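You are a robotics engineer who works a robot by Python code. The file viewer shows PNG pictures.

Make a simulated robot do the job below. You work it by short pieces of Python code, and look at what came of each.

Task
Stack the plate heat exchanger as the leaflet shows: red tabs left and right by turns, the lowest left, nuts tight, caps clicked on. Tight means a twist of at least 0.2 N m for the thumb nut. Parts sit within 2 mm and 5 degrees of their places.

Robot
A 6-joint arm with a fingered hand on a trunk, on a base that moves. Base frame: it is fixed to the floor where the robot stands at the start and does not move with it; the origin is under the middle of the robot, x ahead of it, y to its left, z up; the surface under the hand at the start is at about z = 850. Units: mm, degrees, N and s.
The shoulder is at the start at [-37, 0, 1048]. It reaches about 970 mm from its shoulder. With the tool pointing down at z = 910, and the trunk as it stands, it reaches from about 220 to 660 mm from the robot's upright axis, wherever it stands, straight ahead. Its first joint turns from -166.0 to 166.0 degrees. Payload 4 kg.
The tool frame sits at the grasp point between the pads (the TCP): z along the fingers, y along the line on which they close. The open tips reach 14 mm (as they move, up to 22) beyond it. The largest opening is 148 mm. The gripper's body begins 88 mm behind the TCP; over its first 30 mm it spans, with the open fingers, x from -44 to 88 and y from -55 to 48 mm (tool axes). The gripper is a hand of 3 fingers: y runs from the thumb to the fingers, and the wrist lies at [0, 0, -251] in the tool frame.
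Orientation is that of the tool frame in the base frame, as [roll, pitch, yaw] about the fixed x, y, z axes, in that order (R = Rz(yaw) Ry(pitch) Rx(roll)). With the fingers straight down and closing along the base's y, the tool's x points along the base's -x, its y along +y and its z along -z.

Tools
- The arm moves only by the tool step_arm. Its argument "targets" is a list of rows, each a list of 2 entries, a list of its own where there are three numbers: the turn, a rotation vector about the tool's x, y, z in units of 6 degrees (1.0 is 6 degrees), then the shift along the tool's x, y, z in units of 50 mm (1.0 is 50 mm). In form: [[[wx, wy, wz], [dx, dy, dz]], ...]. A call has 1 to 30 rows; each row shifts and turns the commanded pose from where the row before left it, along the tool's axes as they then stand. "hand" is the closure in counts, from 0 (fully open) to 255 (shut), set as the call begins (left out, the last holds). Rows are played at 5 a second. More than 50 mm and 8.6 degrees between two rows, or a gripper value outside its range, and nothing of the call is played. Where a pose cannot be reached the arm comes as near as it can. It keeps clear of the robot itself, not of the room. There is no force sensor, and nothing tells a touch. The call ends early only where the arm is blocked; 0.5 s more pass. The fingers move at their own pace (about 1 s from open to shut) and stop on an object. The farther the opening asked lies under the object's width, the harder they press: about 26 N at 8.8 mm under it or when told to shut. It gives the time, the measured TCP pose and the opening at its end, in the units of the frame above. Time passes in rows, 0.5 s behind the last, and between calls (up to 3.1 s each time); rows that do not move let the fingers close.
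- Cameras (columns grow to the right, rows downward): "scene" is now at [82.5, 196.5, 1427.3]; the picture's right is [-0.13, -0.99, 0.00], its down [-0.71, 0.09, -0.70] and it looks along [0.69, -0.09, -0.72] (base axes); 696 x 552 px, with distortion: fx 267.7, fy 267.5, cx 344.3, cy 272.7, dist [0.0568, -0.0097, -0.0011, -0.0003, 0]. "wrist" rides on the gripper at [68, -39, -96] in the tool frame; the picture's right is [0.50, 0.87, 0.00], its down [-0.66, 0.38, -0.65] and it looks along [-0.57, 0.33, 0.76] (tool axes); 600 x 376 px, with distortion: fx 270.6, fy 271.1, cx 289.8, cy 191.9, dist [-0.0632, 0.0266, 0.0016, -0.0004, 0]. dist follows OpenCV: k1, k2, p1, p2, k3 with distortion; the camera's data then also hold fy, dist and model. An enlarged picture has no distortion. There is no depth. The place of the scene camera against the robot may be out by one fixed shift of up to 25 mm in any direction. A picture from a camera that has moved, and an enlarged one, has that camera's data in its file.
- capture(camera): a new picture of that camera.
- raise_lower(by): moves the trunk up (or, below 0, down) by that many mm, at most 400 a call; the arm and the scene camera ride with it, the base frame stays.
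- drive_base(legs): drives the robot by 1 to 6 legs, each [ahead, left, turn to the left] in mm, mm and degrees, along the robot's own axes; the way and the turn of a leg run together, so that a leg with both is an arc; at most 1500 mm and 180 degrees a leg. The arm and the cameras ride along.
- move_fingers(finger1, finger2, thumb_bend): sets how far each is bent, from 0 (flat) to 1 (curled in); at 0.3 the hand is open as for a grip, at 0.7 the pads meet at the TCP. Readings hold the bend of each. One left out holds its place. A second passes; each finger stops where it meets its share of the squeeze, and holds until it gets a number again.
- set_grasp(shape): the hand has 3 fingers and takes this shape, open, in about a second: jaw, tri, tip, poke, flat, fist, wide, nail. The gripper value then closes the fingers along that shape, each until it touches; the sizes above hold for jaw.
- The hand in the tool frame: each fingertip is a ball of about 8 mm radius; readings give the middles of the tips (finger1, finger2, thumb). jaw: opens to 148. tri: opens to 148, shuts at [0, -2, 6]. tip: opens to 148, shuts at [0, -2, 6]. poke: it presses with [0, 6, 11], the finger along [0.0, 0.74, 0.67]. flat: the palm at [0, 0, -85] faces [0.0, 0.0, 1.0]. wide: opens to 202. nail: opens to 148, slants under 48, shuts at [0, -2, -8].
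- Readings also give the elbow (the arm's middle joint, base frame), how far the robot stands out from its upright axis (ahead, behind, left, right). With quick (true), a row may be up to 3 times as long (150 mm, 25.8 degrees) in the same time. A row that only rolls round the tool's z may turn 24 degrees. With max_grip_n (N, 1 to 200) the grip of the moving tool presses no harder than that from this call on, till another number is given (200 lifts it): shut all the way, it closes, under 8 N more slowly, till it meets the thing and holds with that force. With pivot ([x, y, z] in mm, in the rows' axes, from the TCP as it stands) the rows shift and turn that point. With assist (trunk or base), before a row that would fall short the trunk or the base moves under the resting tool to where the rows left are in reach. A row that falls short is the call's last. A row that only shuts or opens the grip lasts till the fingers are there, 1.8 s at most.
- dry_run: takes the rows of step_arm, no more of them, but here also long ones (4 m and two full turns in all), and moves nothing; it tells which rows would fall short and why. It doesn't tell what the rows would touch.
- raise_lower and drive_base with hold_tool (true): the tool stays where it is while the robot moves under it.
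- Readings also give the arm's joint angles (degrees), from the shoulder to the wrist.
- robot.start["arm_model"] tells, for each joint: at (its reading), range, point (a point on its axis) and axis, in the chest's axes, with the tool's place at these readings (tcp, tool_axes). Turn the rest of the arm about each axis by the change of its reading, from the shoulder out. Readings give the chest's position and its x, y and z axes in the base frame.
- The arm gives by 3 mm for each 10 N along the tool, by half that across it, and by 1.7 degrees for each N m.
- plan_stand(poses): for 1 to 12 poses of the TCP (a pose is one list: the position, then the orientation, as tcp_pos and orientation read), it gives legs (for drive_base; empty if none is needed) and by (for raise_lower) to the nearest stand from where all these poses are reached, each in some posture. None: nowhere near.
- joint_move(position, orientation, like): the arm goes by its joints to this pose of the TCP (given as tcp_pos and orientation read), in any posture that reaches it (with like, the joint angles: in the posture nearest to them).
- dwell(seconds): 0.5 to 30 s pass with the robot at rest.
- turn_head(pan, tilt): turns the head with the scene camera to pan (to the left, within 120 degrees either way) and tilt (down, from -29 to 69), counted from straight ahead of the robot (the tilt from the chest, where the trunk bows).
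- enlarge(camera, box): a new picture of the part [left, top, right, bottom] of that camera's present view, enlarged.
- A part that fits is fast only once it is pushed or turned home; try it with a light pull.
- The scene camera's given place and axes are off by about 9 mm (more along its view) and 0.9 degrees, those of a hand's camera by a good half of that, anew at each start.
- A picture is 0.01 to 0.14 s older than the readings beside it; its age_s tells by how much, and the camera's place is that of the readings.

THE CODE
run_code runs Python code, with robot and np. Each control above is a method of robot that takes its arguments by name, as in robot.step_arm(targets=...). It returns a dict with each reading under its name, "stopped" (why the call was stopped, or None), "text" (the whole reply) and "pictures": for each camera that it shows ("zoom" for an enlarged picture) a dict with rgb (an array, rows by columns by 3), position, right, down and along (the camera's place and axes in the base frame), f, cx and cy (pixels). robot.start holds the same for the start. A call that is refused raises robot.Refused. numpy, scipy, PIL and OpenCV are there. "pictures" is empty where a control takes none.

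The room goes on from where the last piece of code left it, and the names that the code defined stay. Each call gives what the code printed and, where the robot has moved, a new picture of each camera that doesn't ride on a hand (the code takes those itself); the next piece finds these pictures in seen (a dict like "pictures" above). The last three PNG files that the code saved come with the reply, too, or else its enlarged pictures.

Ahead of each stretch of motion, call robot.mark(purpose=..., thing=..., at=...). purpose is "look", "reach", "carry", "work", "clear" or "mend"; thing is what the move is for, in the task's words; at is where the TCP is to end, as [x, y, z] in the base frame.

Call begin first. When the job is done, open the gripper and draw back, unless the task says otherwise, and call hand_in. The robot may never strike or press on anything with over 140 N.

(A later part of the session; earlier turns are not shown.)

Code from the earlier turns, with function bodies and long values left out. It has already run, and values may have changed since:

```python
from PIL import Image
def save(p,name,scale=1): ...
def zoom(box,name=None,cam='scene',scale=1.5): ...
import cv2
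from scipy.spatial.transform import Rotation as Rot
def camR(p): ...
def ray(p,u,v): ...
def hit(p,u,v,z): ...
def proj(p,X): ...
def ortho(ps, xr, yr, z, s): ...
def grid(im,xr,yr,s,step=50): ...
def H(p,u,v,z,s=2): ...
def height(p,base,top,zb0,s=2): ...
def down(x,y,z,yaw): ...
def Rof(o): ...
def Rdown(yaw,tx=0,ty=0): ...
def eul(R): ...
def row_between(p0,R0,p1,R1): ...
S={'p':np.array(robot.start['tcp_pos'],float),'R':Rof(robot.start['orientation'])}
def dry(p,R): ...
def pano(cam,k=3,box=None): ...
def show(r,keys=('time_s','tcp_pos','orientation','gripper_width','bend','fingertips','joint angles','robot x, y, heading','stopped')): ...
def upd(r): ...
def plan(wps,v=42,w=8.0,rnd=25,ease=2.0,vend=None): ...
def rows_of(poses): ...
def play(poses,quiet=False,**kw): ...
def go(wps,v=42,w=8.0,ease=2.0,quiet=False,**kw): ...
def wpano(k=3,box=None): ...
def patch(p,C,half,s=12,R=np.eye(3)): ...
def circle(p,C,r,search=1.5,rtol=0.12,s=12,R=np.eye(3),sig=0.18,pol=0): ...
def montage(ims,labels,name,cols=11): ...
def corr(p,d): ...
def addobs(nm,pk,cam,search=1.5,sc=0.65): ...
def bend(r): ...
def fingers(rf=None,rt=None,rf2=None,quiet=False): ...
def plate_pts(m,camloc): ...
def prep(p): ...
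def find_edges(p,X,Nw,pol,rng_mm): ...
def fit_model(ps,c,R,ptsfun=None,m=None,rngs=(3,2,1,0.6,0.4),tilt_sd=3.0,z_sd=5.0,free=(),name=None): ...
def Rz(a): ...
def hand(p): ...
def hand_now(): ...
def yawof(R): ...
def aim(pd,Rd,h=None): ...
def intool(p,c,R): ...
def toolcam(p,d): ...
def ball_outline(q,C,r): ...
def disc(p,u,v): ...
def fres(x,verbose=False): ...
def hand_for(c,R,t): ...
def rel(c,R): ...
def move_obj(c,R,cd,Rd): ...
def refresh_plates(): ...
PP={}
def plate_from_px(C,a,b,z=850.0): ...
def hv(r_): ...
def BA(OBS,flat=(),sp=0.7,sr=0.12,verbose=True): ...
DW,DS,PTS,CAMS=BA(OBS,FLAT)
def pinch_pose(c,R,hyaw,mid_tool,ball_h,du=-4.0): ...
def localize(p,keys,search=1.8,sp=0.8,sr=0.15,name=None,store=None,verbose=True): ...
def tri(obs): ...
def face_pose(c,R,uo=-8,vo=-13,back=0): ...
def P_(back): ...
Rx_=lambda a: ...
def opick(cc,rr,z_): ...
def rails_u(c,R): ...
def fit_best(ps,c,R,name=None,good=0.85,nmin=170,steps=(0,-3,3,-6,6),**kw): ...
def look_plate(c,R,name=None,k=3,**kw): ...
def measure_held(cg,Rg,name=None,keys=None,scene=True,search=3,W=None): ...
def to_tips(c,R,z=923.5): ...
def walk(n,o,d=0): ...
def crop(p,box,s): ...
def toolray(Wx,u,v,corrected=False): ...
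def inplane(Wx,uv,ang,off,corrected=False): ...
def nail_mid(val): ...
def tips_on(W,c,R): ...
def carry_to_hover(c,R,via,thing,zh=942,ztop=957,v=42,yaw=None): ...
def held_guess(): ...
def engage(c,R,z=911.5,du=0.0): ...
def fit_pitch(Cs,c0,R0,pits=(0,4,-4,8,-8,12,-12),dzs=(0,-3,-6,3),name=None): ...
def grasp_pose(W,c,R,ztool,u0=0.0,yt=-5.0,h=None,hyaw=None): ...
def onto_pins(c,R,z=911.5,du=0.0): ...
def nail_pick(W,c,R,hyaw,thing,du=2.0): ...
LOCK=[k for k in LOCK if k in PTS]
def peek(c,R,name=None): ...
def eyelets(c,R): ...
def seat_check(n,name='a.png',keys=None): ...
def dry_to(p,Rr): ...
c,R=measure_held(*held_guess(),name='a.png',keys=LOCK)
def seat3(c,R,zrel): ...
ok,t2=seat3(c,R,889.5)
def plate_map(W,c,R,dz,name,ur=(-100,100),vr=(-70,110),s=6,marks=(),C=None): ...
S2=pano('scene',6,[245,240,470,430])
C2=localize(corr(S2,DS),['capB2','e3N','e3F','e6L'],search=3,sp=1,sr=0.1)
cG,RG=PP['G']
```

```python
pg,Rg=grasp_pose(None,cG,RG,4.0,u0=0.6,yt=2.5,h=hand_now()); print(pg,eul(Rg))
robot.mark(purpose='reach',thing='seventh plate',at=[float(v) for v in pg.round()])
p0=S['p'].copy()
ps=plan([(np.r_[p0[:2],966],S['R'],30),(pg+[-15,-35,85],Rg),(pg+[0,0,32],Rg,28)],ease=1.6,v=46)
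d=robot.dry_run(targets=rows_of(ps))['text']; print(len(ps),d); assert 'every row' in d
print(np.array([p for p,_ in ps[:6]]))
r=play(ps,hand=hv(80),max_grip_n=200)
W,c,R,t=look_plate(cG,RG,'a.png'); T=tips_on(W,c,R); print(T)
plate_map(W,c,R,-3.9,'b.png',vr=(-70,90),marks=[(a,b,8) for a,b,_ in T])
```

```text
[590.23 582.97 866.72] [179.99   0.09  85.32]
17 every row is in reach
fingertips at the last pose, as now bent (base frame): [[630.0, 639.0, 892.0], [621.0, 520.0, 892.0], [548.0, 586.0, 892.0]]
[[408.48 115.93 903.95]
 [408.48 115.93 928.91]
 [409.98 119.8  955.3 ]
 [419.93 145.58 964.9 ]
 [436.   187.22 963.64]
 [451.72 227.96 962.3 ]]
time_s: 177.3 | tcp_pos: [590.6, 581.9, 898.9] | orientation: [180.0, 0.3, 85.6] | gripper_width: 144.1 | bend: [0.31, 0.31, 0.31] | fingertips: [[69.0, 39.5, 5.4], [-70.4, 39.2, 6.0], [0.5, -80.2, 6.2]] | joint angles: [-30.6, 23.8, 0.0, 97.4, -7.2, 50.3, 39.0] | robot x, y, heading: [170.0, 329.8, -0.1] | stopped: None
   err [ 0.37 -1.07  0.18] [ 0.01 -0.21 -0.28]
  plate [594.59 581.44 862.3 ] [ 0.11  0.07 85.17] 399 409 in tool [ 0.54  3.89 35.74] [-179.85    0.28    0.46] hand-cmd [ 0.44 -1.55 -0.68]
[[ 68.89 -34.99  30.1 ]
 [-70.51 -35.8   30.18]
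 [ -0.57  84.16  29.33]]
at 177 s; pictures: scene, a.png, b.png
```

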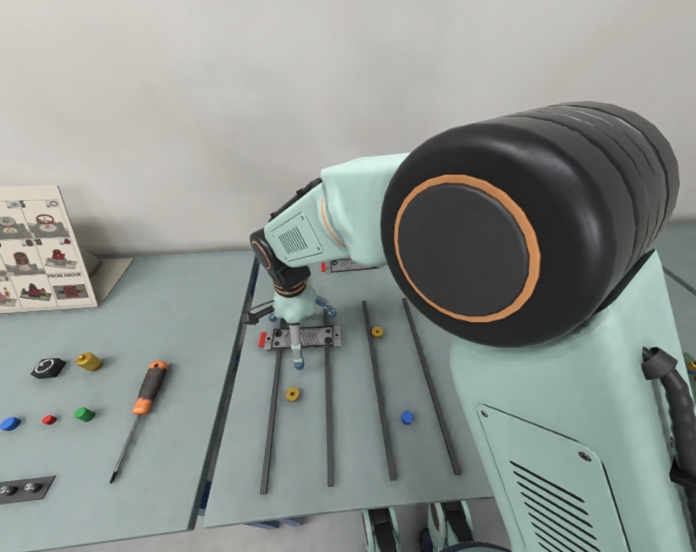

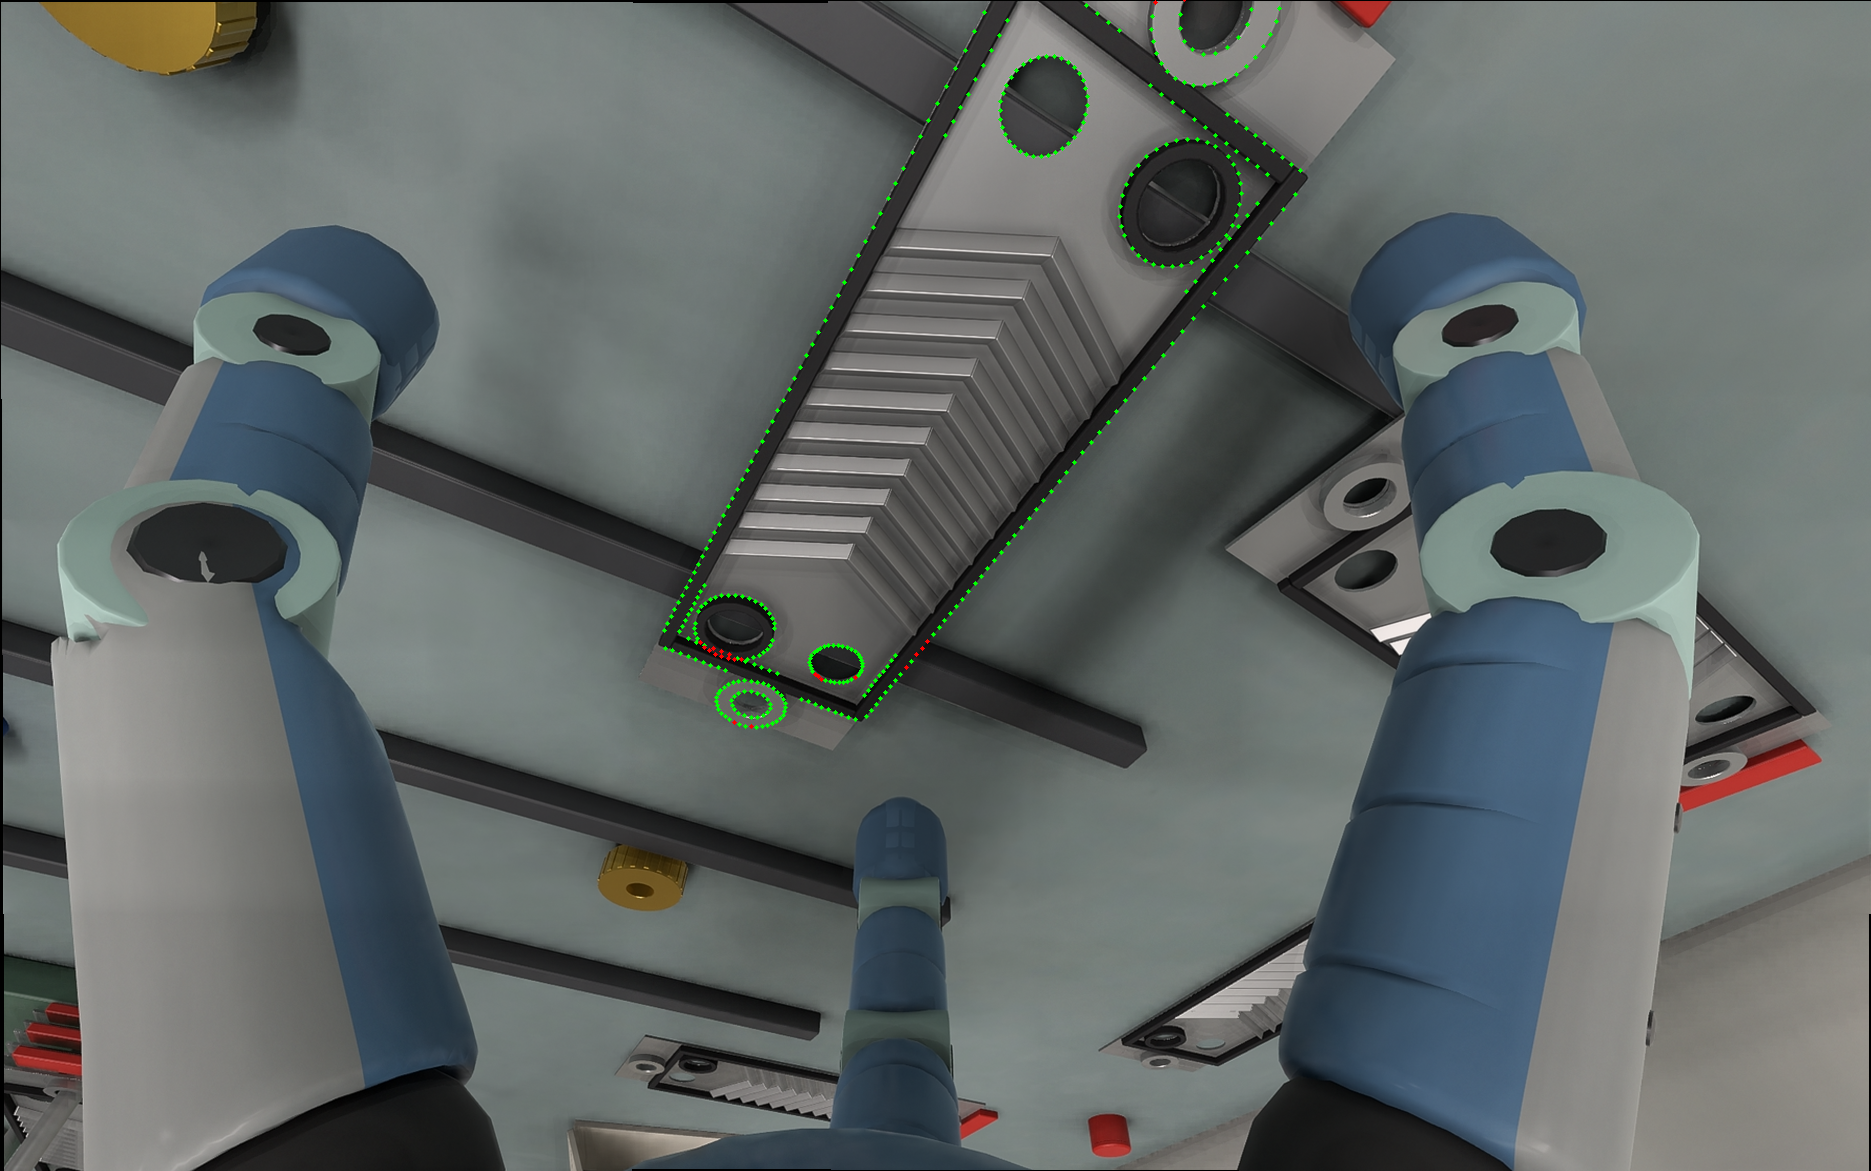

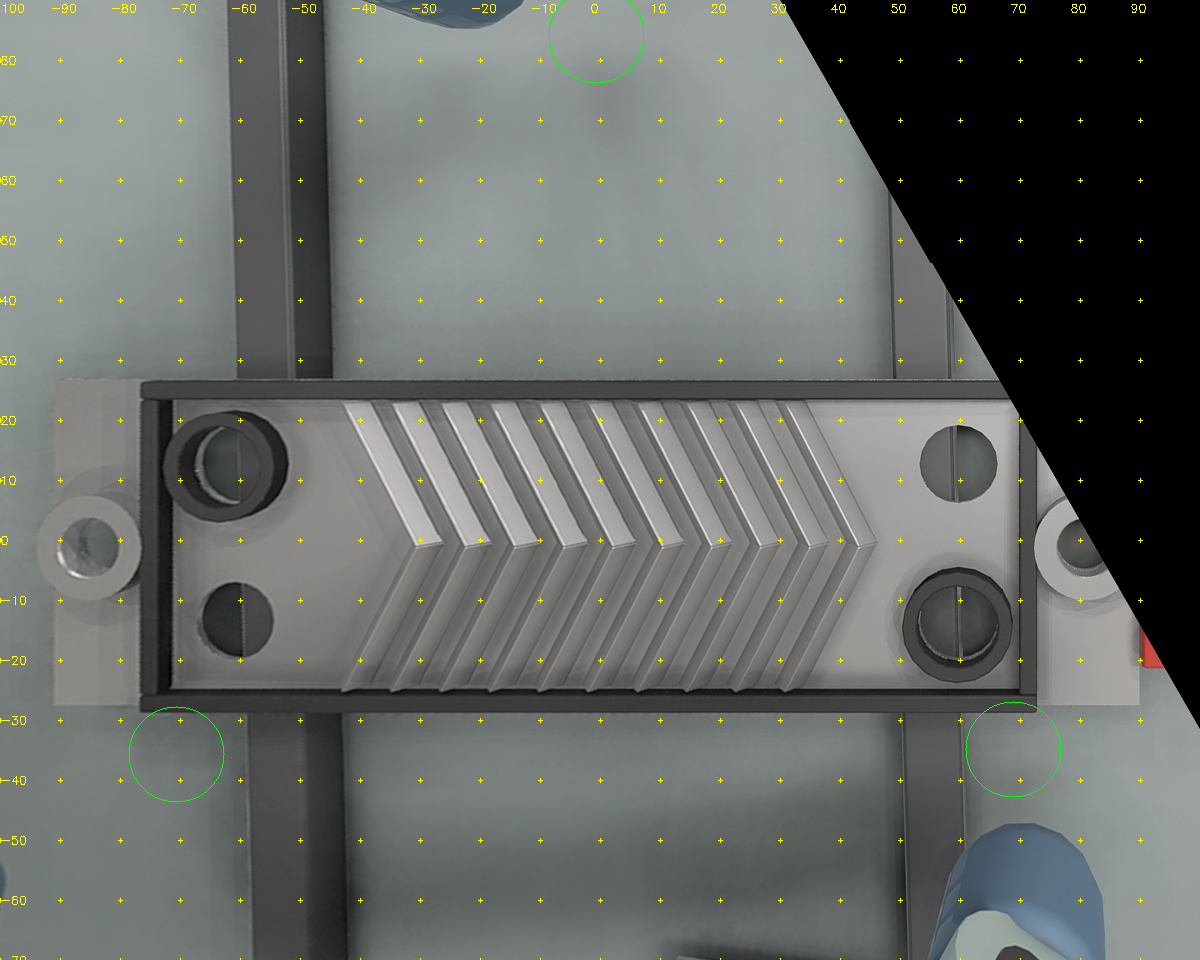

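```python
pg,Rg=grasp_pose(W,c,R,4.0,u0=0.7,yt=2.0); p0=S['p'].copy(); print(pg-p0)
r=go([(pg+[0,0,12],Rg,16),(pg,Rg,8)],ease=1.3,max_grip_n=10)
W,c,R,t=look_plate(c,R); print(tips_on(W,c,R))
assert abs(t[0][2]-4)<1.5
fingers(rt=22)
W,c,R,t=look_plate(c+R@[0,-4,0],R,'a.png'); print(tips_on(W,c,R)); S['t']=t
```

```text
[  1.71   1.41 -31.75]
time_s: 178.6 | tcp_pos: [592.0, 582.4, 866.6] | orientation: [180.0, -0.2, 85.1] | gripper_width: 144.1 | bend: [0.31, 0.31, 0.31] | fingertips: [[69.0, 39.5, 5.4], [-70.4, 39.2, 6.0], [0.5, -80.2, 6.2]] | joint angles: [-30.1, 26.7, 0.0, 98.2, -7.0, 46.2, 39.2] | robot x, y, heading: [170.1, 329.8, -0.1] | stopped: None
   err [ 0.06 -1.98 -0.37] [-0.02 -0.06 -0.24]
  plate [595.08 583.29 861.43] [ 0.01  0.14 85.13] 398 406 in tool [-1.17  1.41  5.  ] [-179.86   -0.27   -0.08] hand-cmd [ 1.83  0.19 -0.54]
[[ 70.12 -38.18   0.02]
 [-69.28 -37.69  -1.23]
 [  1.79  81.61  -1.39]]
time_s: 179.9 | tcp_pos: [591.0, 584.1, 869.7] | orientation: [-179.5, -0.3, 85.1] | gripper_width: 103.5 | bend: [0.31, 0.31, 0.34] | fingertips: [[69.0, 39.5, 5.4], [-70.4, 39.2, 6.0], [0.1, -56.6, 12.3]] | joint angles: [-30.1, 26.7, 0.0, 97.8, -6.4, 47.0, 38.8] | robot x, y, heading: [170.0, 329.8, -0.1] | stopped: None
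   radii [79.51 80.58 56.6 ]
  plate [593.64 583.09 863.88] [ 0.2   0.16 85.1 ] 392 400 in tool [-1.42  2.77  6.77] [179.74  -0.34  -0.09] hand-cmd [-0.89  0.34  3.71]
[[ 70.35 -36.85   1.62]
 [-69.04 -36.32   0.2 ]
 [  1.65  59.39  -5.25]]
at 180 s; pictures: scene, a.png
```

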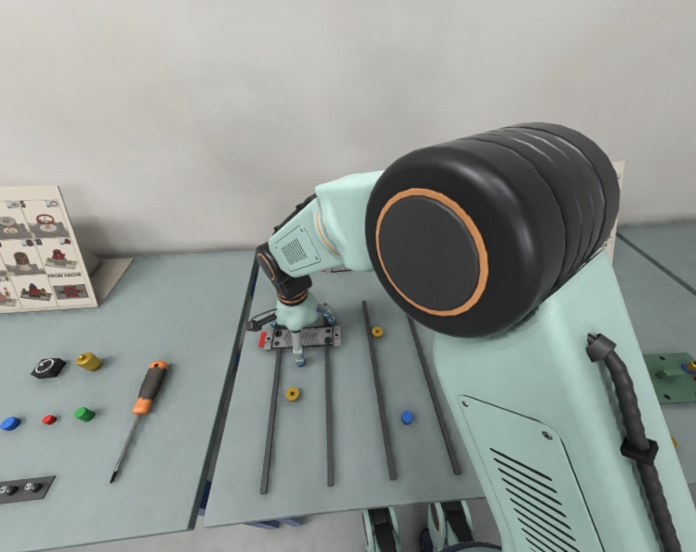

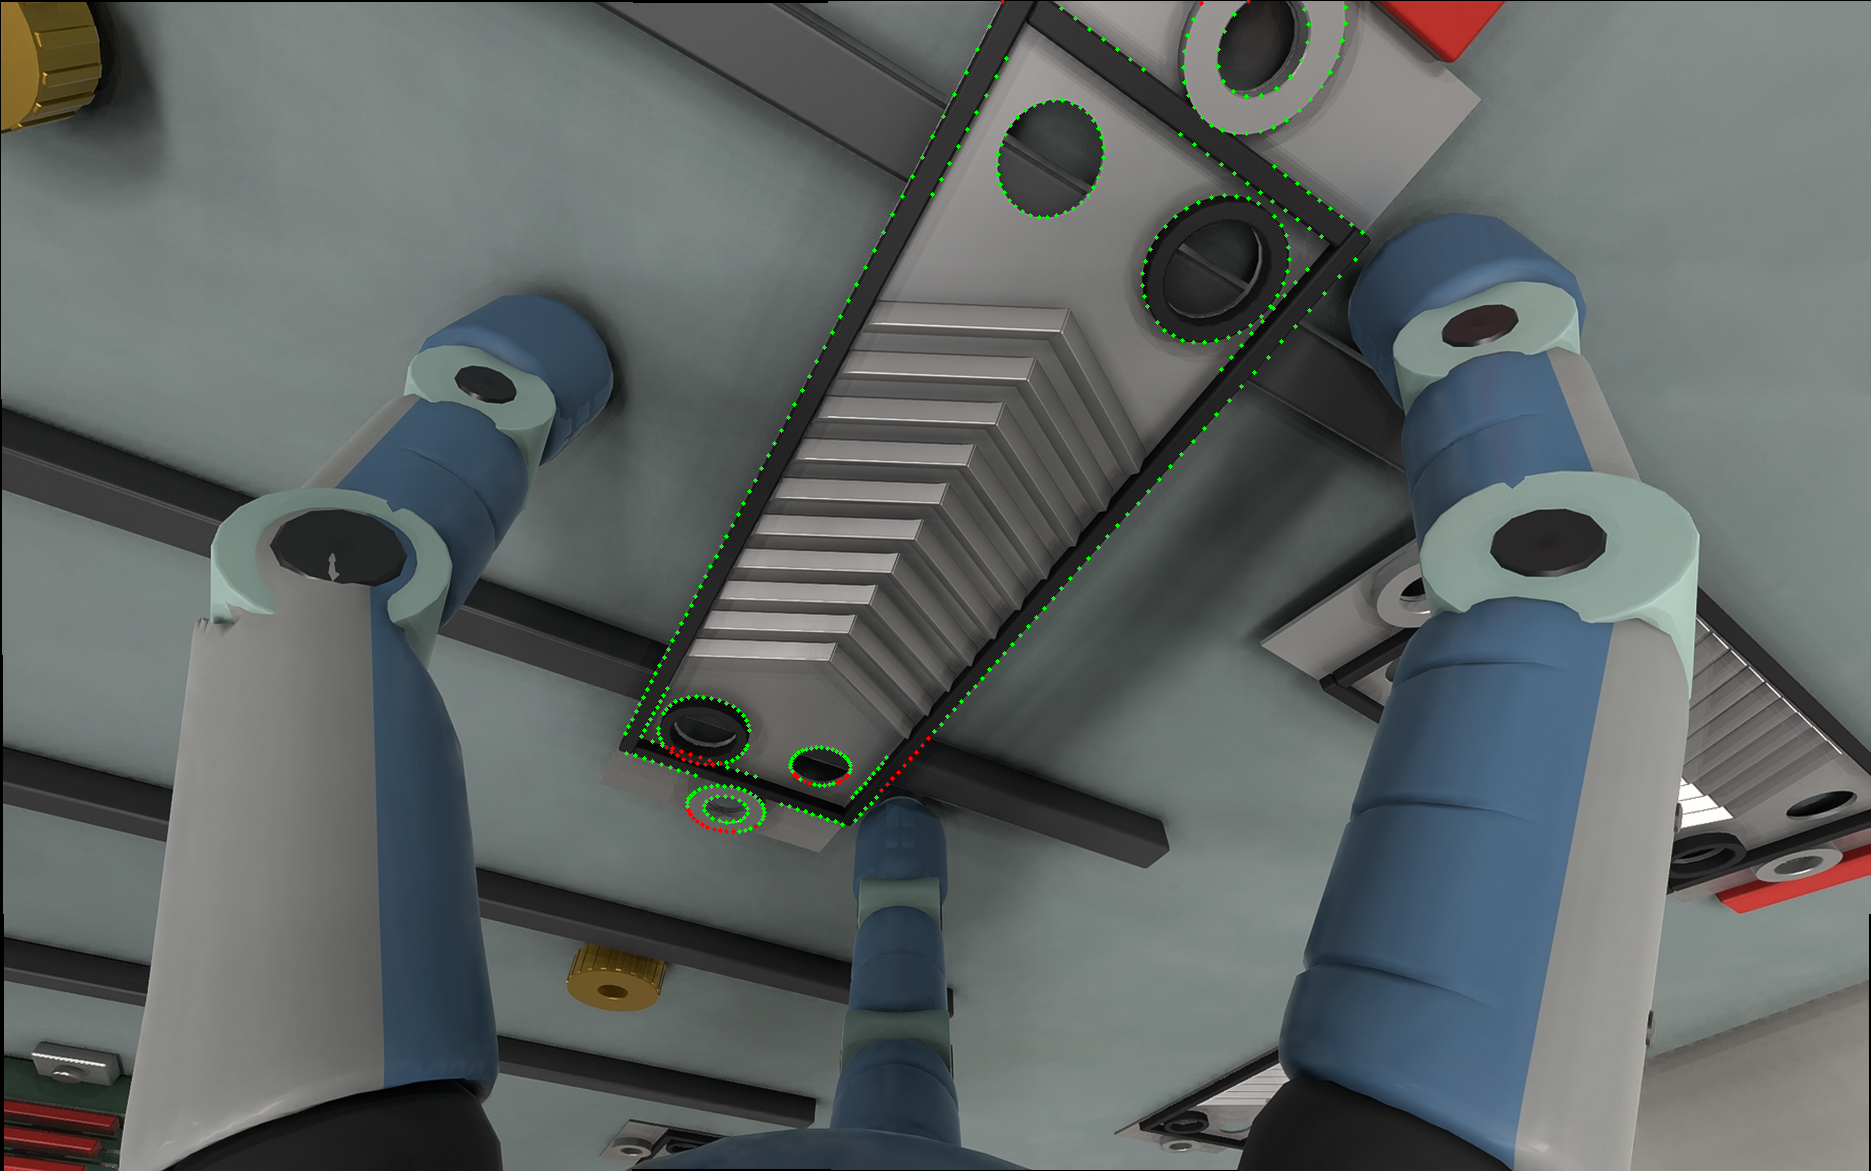

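```python
robot.mark(purpose='mend',thing='seventh plate',at=[592,583,867])
fingers(rt=44)
W,c,R,t=look_plate(c,R); print(tips_on(W,c,R))
assert abs(t[0][2]-4.5)<1.5 and S['tips'][2,2]<8
fingers(rt=22)
W,c,R,t=look_plate(c+R@[0,-4,0],R,'a.png'); print(tips_on(W,c,R)); S['t']=t
```

```text
time_s: 181.2 | tcp_pos: [590.9, 583.3, 867.4] | orientation: [-179.9, -0.2, 85.1] | gripper_width: 109.9 | bend: [0.31, 0.31, 0.35] | fingertips: [[69.0, 39.5, 5.4], [-70.4, 39.2, 6.0], [-0.1, -62.6, 8.7]] | joint angles: [-30.1, 26.8, 0.0, 98.2, -6.9, 46.3, 39.2] | robot x, y, heading: [170.1, 329.8, -0.1] | stopped: None
   radii [79.51 80.58 62.6 ]
  plate [594.14 581.49 861.62] [ 0.03  0.22 85.16] 386 397 in tool [-1.25  1.84  4.39] [179.99  -0.27  -0.08] hand-cmd [ 0.48 -1.49 -0.97]
[[ 70.2  -37.76  -0.69]
 [-69.19 -37.27  -1.95]
 [  1.26  64.44  -4.29]]
Traceback (most recent call last):
  File "code120", line 4, in <module>
    assert abs(t[0][2]-4.5)<1.5 and S['tips'][2,2]<8
           ^^^^^^^^^^^^^^^^^^^^^^^^^^^^^^^^^^^^^^^^^
AssertionError
at 181 s; pictures: scene, 2130_zoom.png, 2131_zoom.png, 2132_zoom.png
```

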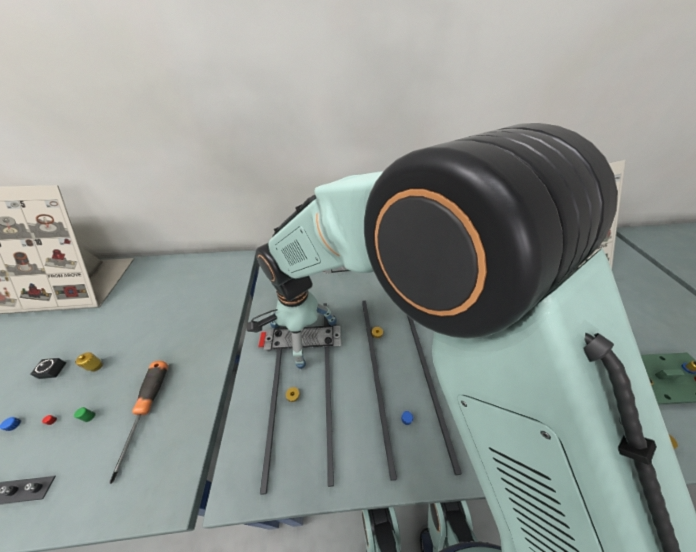

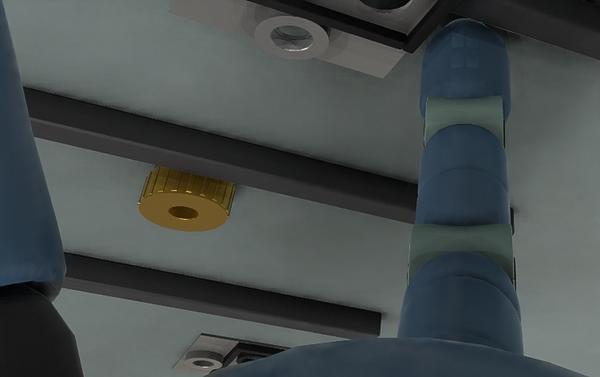

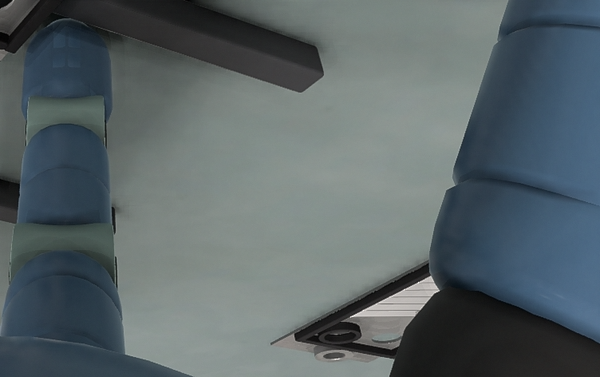

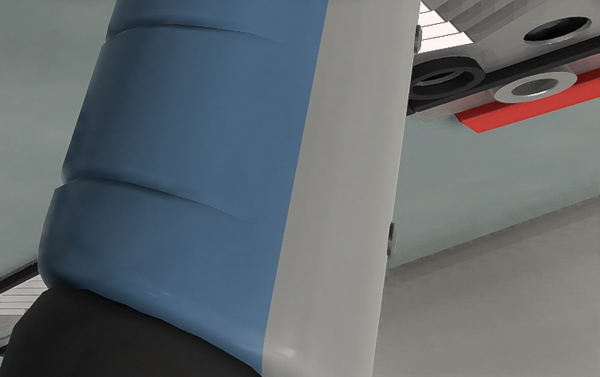

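```python
p0=S['p'].copy(); R0=S['R']
r=play([(p0+[0,0,4],R0),(p0+[0,0,7],R0),(p0+[0,0,7],R0)])
if np.linalg.norm(S['tips'][2,:2])>48: fingers(rt=40)
assert np.linalg.norm(S['tips'][2,:2])<48 and S['tips'][2,2]<8
r=play([(p0+[0,0,3],R0),(p0,R0)])
W,c,R,t=look_plate(c,R); print(tips_on(W,c,R))
assert abs(t[0][2]-4.5)<1.5
fingers(rt=22)
W,c,R,t=look_plate(c+R@[0,-4,0],R,'a.png'); print(tips_on(W,c,R)); S['t']=t
```

```text
time_s: 181.9 | tcp_pos: [591.8, 584.3, 873.9] | orientation: [179.8, -0.2, 85.1] | gripper_width: 111.4 | bend: [0.31, 0.31, 0.35] | fingertips: [[69.0, 39.5, 5.4], [-70.4, 39.2, 6.0], [-0.1, -65.5, 8.0]] | joint angles: [-30.3, 26.1, 0.0, 97.9, -6.9, 47.0, 39.3] | robot x, y, heading: [170.1, 329.8, -0.1] | stopped: None
   err [-0.14 -0.08 -0.07] [-0.22 -0.06 -0.24]
time_s: 183.2 | tcp_pos: [591.9, 584.4, 873.5] | orientation: [179.8, -0.2, 85.1] | gripper_width: 98.0 | bend: [0.31, 0.31, 0.38] | fingertips: [[69.0, 39.5, 5.4], [-70.4, 39.2, 6.0], [-0.1, -48.9, 8.1]] | joint angles: [-30.3, 26.2, 0.0, 97.9, -6.9, 47.0, 39.3] | robot x, y, heading: [170.1, 329.8, -0.1] | stopped: None
   radii [79.51 80.58 48.9 ]
Traceback (most recent call last):
  File "code121", line 4, in <module>
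    assert np.linalg.norm(S['tips'][2,:2])<48 and S['tips'][2,2]<8
           ^^^^^^^^^^^^^^^^^^^^^^^^^^^^^^^^^^^^^^^^^^^^^^^^^^^^^^^
AssertionError
at 183 s; pictures: scene
```

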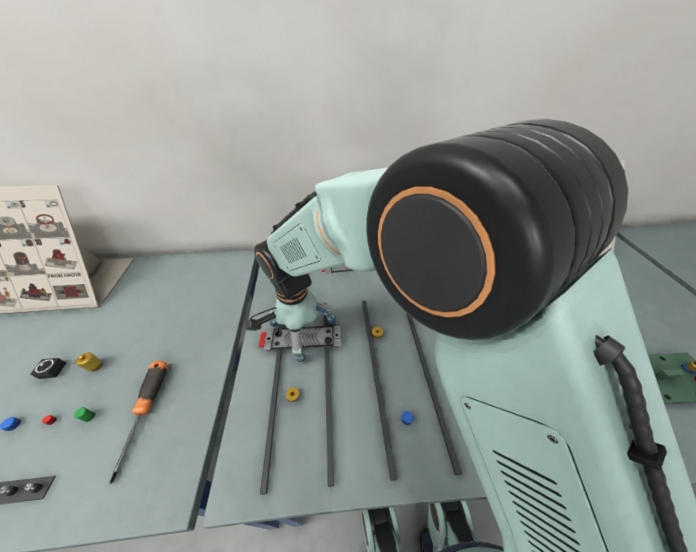

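```python
r=upd(robot.dwell(seconds=0.6)); show(r)
Wq=wpano(3); save(Wq,'a.png',0.6)
```

```text
time_s: 183.8 | tcp_pos: [591.9, 584.4, 873.5] | orientation: [179.8, -0.2, 85.1] | gripper_width: 93.6 | bend: [0.31, 0.31, 0.41] | fingertips: [[69.0, 39.5, 5.4], [-70.4, 39.2, 6.0], [0.1, -43.3, 5.6]] | joint angles: [-30.3, 26.2, 0.0, 97.9, -6.9, 47.0, 39.3] | robot x, y, heading: [170.1, 329.8, -0.1] | stopped: None
at 184 s; pictures: scene, a.png
```

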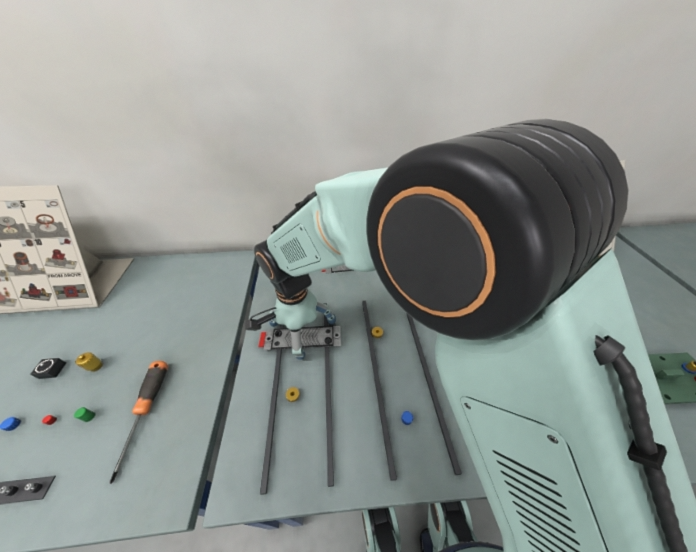

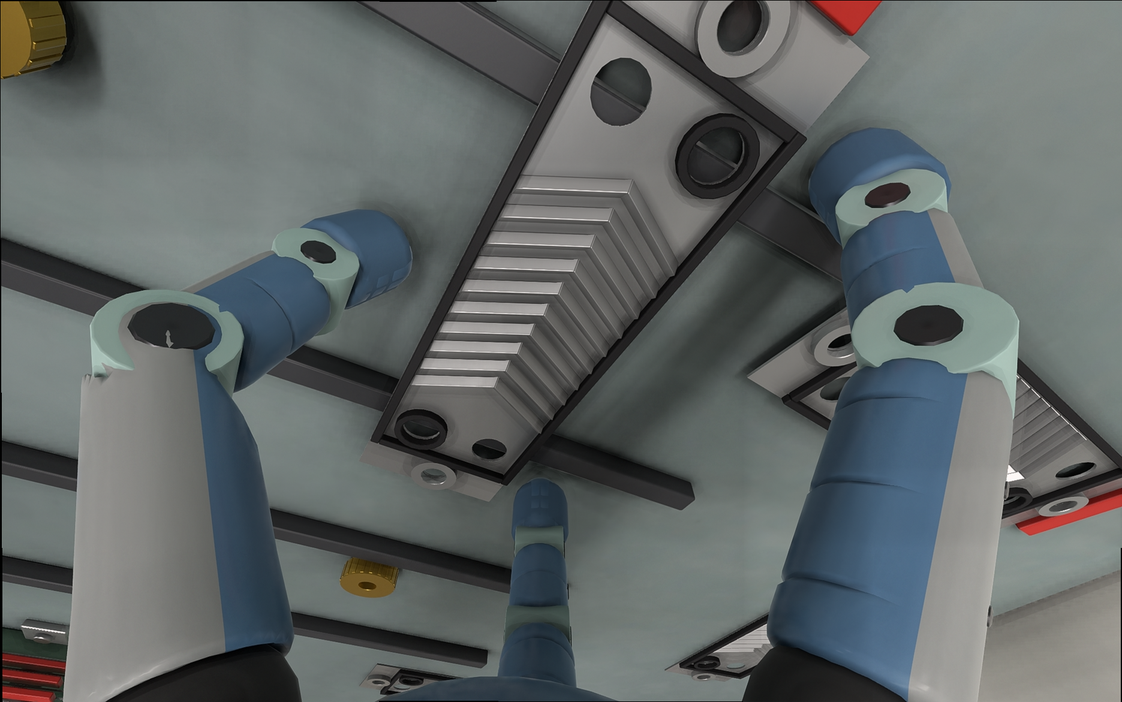

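```python
robot.mark(purpose='reach',thing='seventh plate',at=[592,584,867])
r=play([(p0+[0,0,3.5],R0),(p0+[0,0,0.3],R0),(p0+[0,0,0.3],R0)])
W,c,R,t=look_plate(c,R); print(tips_on(W,c,R))
assert abs(t[0][2]-4.5)<1.5
fingers(rt=22)
W,c,R,t=look_plate(c+R@[0,-4,0],R,'a.png'); print(tips_on(W,c,R)); S['t']=t
```

```text
time_s: 184.5 | tcp_pos: [592.0, 583.2, 866.9] | orientation: [179.9, -0.2, 85.1] | gripper_width: 89.3 | bend: [0.31, 0.31, 0.52] | fingertips: [[69.0, 39.5, 5.4], [-70.4, 39.2, 6.0], [0.9, -38.9, 3.6]] | joint angles: [-30.2, 26.9, 0.0, 98.1, -7.0, 46.2, 39.4] | robot x, y, heading: [170.1, 329.8, -0.1] | stopped: None
   err [ 0.06 -1.18 -0.37] [-0.12 -0.06 -0.24]
  plate [594.57 581.88 861.38] [ 0.16  0.15 85.22] 396 406 in tool [-2.32  1.82  4.66] [-179.86   -0.27   -0.08] hand-cmd [ 1.02 -0.04 -1.23]
[[ 71.28 -37.77  -0.32]
 [-68.12 -37.29  -1.58]
 [  3.27  40.72   0.97]]
time_s: 185.8 | tcp_pos: [592.1, 583.3, 867.0] | orientation: [179.8, -0.2, 85.1] | gripper_width: 80.4 | bend: [0.3, 0.3, 0.61] | fingertips: [[69.1, 43.4, 4.5], [-70.0, 42.4, 5.7], [-0.1, -22.9, 4.6]] | joint angles: [-30.2, 26.8, 0.0, 98.1, -7.0, 46.1, 39.4] | robot x, y, heading: [170.1, 329.8, -0.1] | stopped: None
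   radii [81.6  81.84 22.9 ]
  plate [602.96 581.42 862.28] [ 0.17  0.15 85.2 ] 390 406 in tool [-2.14 10.15  3.85] [-179.81   -0.3    -0.04] hand-cmd [ 1.08  0.02 -1.14]
[[ 71.22 -33.3   -0.17]
 [-67.87 -32.21  -2.1 ]
 [  2.07  33.05  -0.85]]
at 186 s; pictures: scene, a.png
```

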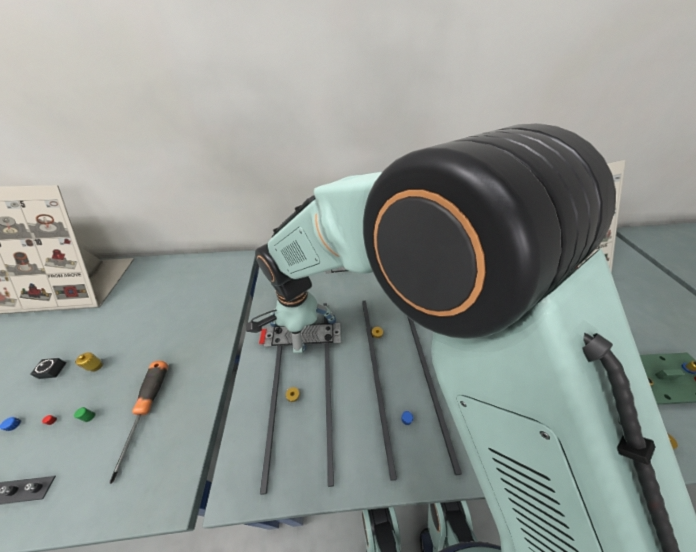

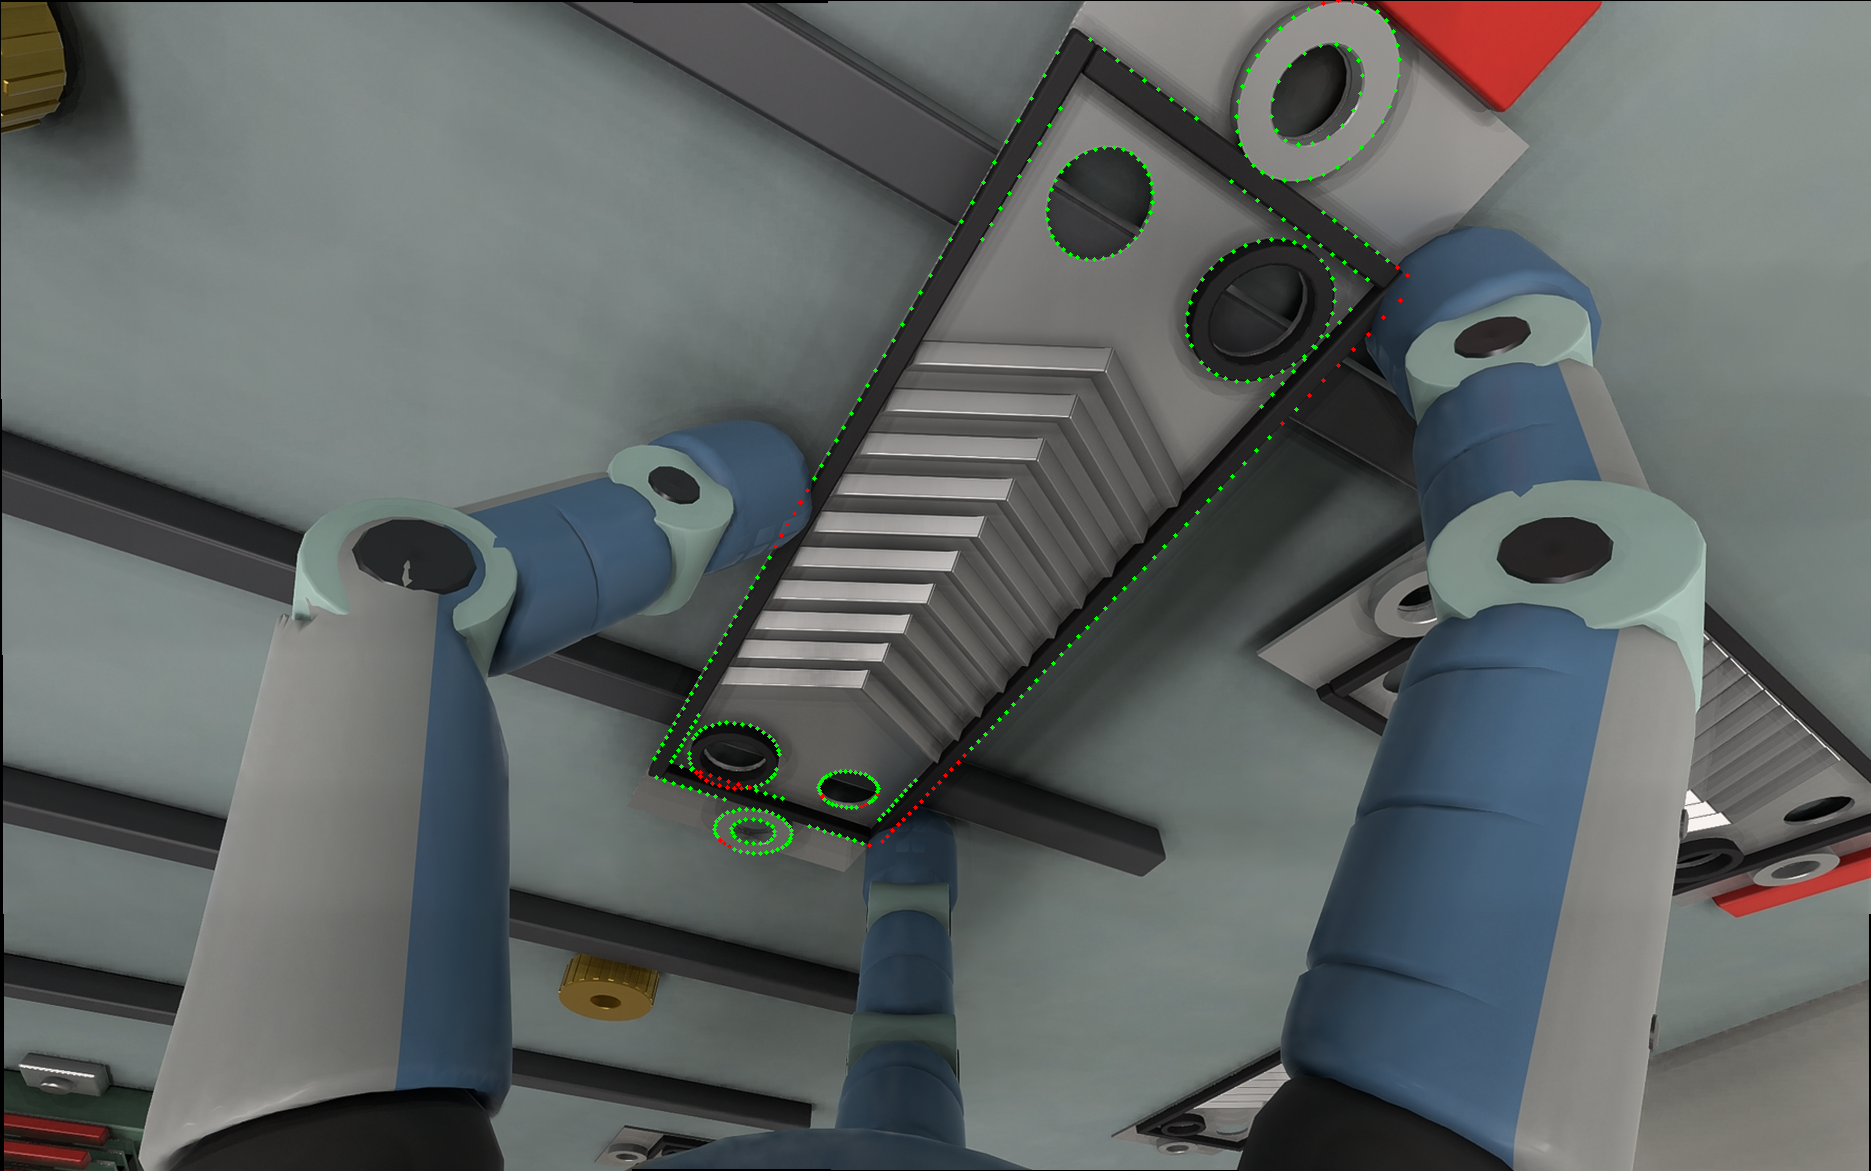

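```python
r=carry_to_hover(c,R,[],'seventh plate',v=42)
c,R=measure_held(*held_guess(),name='a.png',keys=LOCK); print(S['ok']); print(tips_on(S['W'],*held_guess()))
```

```text
time_s: 190.3 | tcp_pos: [396.3, 118.3, 945.2] | orientation: [180.0, -0.3, 86.2] | gripper_width: 80.6 | bend: [0.3, 0.3, 0.63] | fingertips: [[71.0, 44.0, 5.7], [-70.2, 43.6, 4.5], [0.5, -20.8, 5.1]] | joint angles: [42.2, -3.0, 0.0, 130.8, 10.3, 45.0, -45.4] | robot x, y, heading: [170.1, 329.8, -0.1] | stopped: None
   err [-0.13 -0.78 -1.77] [ 0.15 -0.11  0.21]
  loc [ 0.02  0.77 -1.38  0.12  0.05  0.13] {'stNL': 0.3, 'stFL': 0.2, 'stFR': 0.2, 'capR1': 0.3, 'nzLF': 0.3, 'nzLN': 0.5, 'nzRF': 4.6, 'nzRN': 4.6, 'capB1': 0.1}
  wrist: along -0.14 across -1.92 over pins 24.60 angles [-0.55 -0.01 -0.52] 389 418 in tool [-2.26 12.18  4.38] [179.6   -0.45  -0.03]
  scene: along 0.07 across -2.25 over pins 24.60 angles [-0.58  0.01 -0.46] 269 298
True
[[ 73.25 -31.85  -0.97]
 [-67.96 -31.37  -0.87]
 [  2.78  32.99  -0.47]]
at 190 s; pictures: scene, a.png
```

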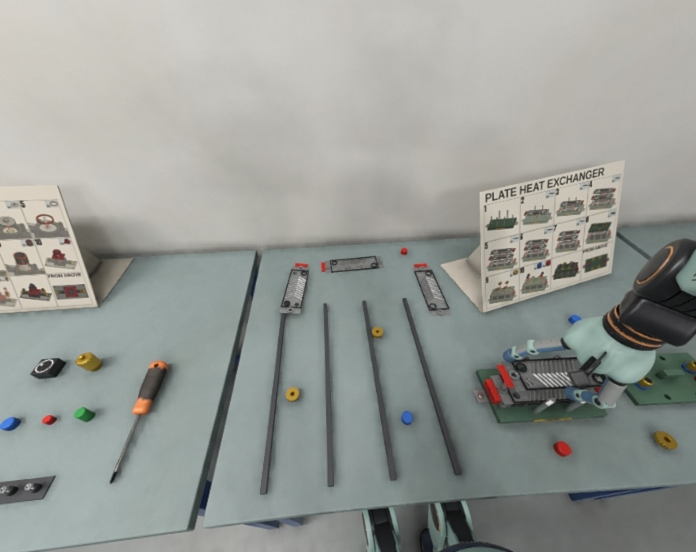

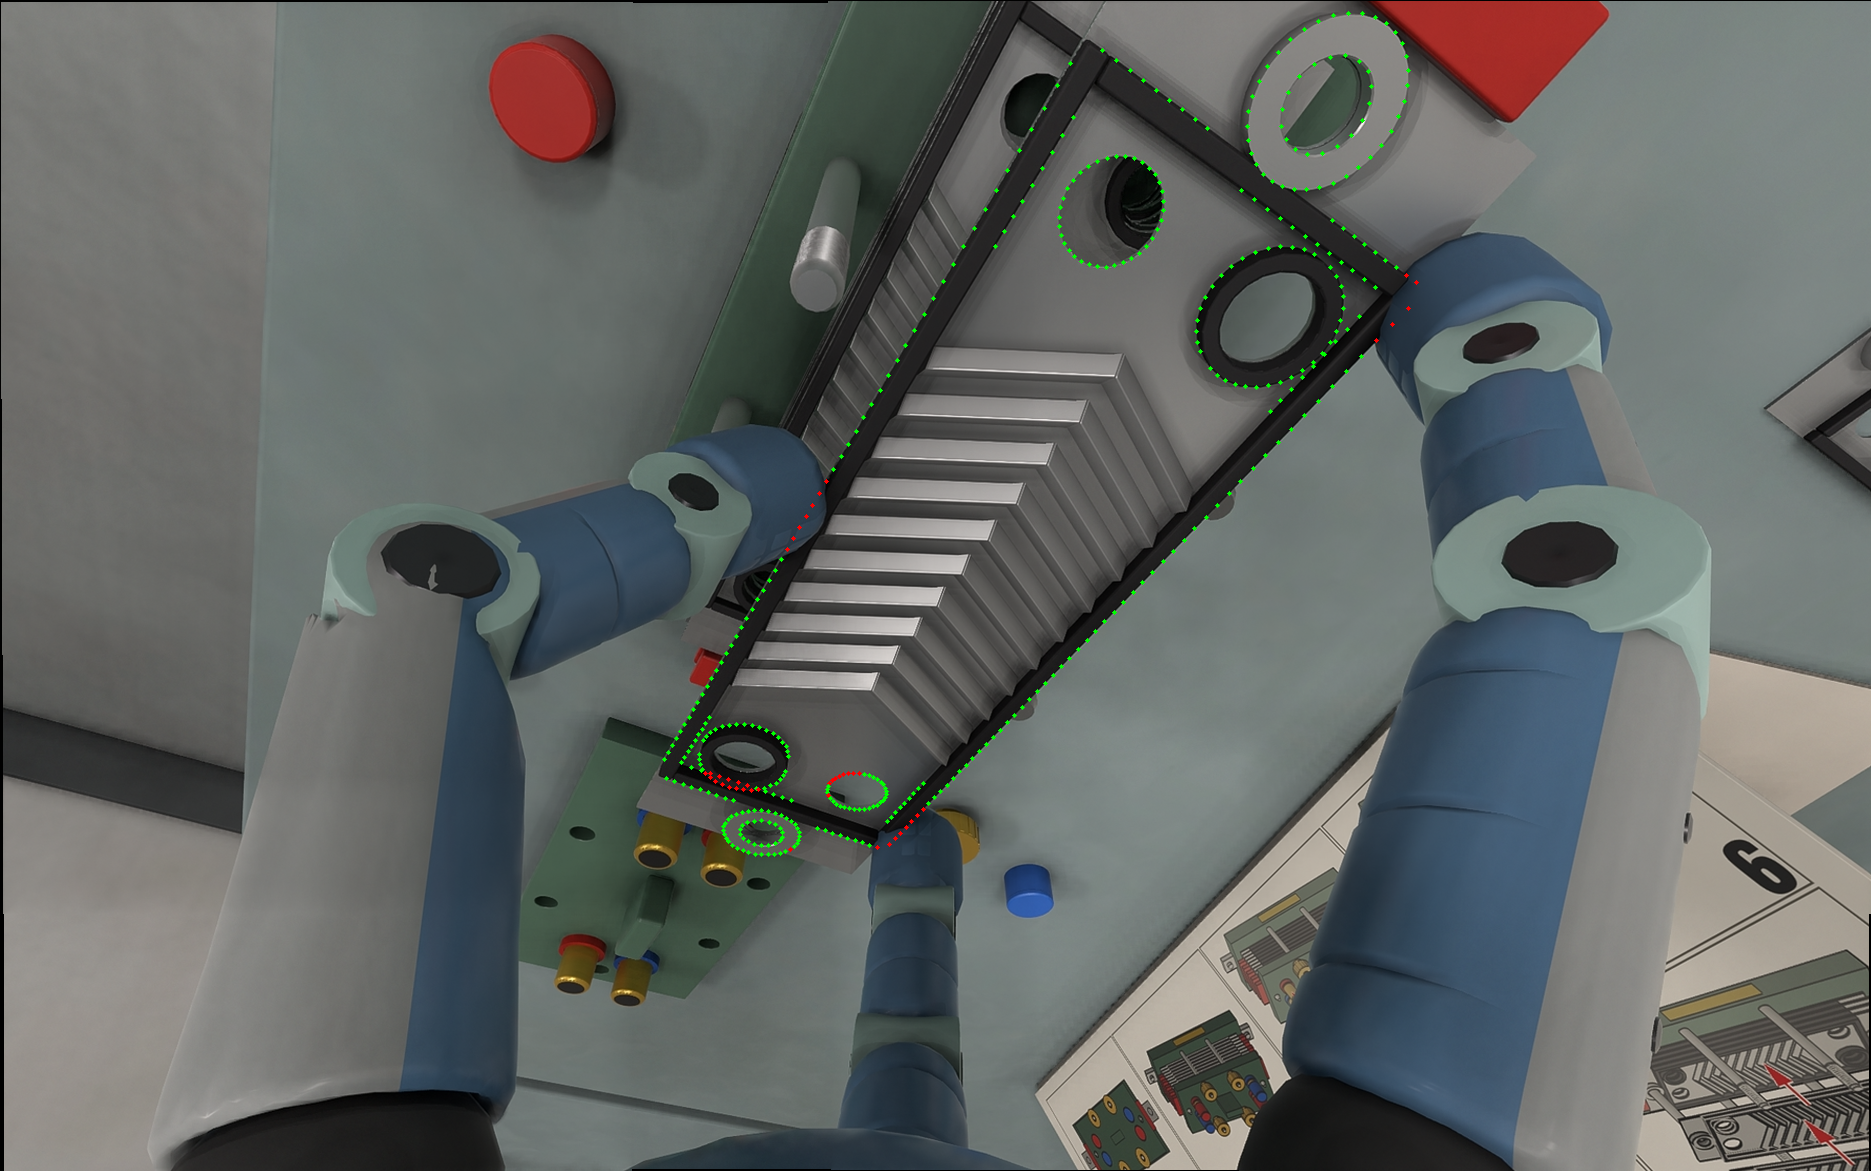

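```python
ok,t2=seat3(c,R,893)
if ok:
    robot.mark(purpose='clear',thing='seventh plate',at=[398,118,960])
    fingers(96,33)
    print(seat_check(7,'a.png'))
```

```text
time_s: 191.9 | tcp_pos: [394.8, 120.3, 916.2] | orientation: [-179.6, -0.5, 86.6] | gripper_width: 80.7 | bend: [0.3, 0.3, 0.63] | fingertips: [[69.8, 45.0, 5.2], [-70.2, 43.6, 4.5], [0.5, -20.8, 5.1]] | joint angles: [41.4, 0.4, 0.0, 132.8, 10.6, 40.0, -46.0] | robot x, y, heading: [170.1, 329.8, -0.1] | stopped: None
   err [ 0.25  1.09 -0.55] [-0.    0.1   0.33]
  peek: along 1.18 across 1.83 over pins -4.90 angles [-0.06  0.23  0.02] top z 912.3 375 in tool [-2.21 12.21  4.38] [179.58  -0.44  -0.01]
engaged True
time_s: 192.9 | tcp_pos: [394.8, 119.2, 899.1] | orientation: [-179.6, -0.3, 86.7] | gripper_width: 80.7 | bend: [0.3, 0.3, 0.63] | fingertips: [[69.8, 45.0, 5.2], [-70.2, 43.6, 4.5], [0.5, -20.8, 5.1]] | joint angles: [41.0, 3.0, 0.0, 133.7, 11.4, 36.6, -46.7] | robot x, y, heading: [170.1, 329.8, -0.1] | stopped: None
   err [ 0.25 -0.01  0.85] [-0.   -0.1   0.23]
  peek: along -0.61 across -0.34 over pins -23.76 angles [-0.15  0.19 -0.01] top z 893.5 374 in tool [-2.22 12.24  4.49] [179.43  -0.48  -0.03]
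time_s: 194.2 | tcp_pos: [394.7, 119.2, 899.6] | orientation: [-179.6, -0.3, 86.7] | gripper_width: 93.9 | bend: [0.22, 0.22, 0.56] | fingertips: [[78.4, 45.8, 1.1], [-78.9, 46.2, 0.9], [0.0, -30.1, 4.6]] | joint angles: [41.0, 2.9, 0.0, 133.7, 11.4, 36.6, -46.7] | robot x, y, heading: [170.1, 329.8, -0.1] | stopped: None
   radii [90.8  91.43 30.1 ]
  loc [ 0.24 -0.12  0.2   0.1   0.08  0.09] {'stNL': 0.1, 'stFL': 0.1, 'stFR': 0.3, 'capR1': 0.1, 'nzLF': 0.4, 'nzLN': 0.3, 'nzRF': 5.3, 'nzRN': 5.4, 'capB1': 0.1}
  seat 7 along -0.44 across -0.55 over pins -25.78 angles [-0.04  0.03 -0.01] top 891.5 want 891.3 389 409
True
at 194 s; pictures: scene, a.png
```

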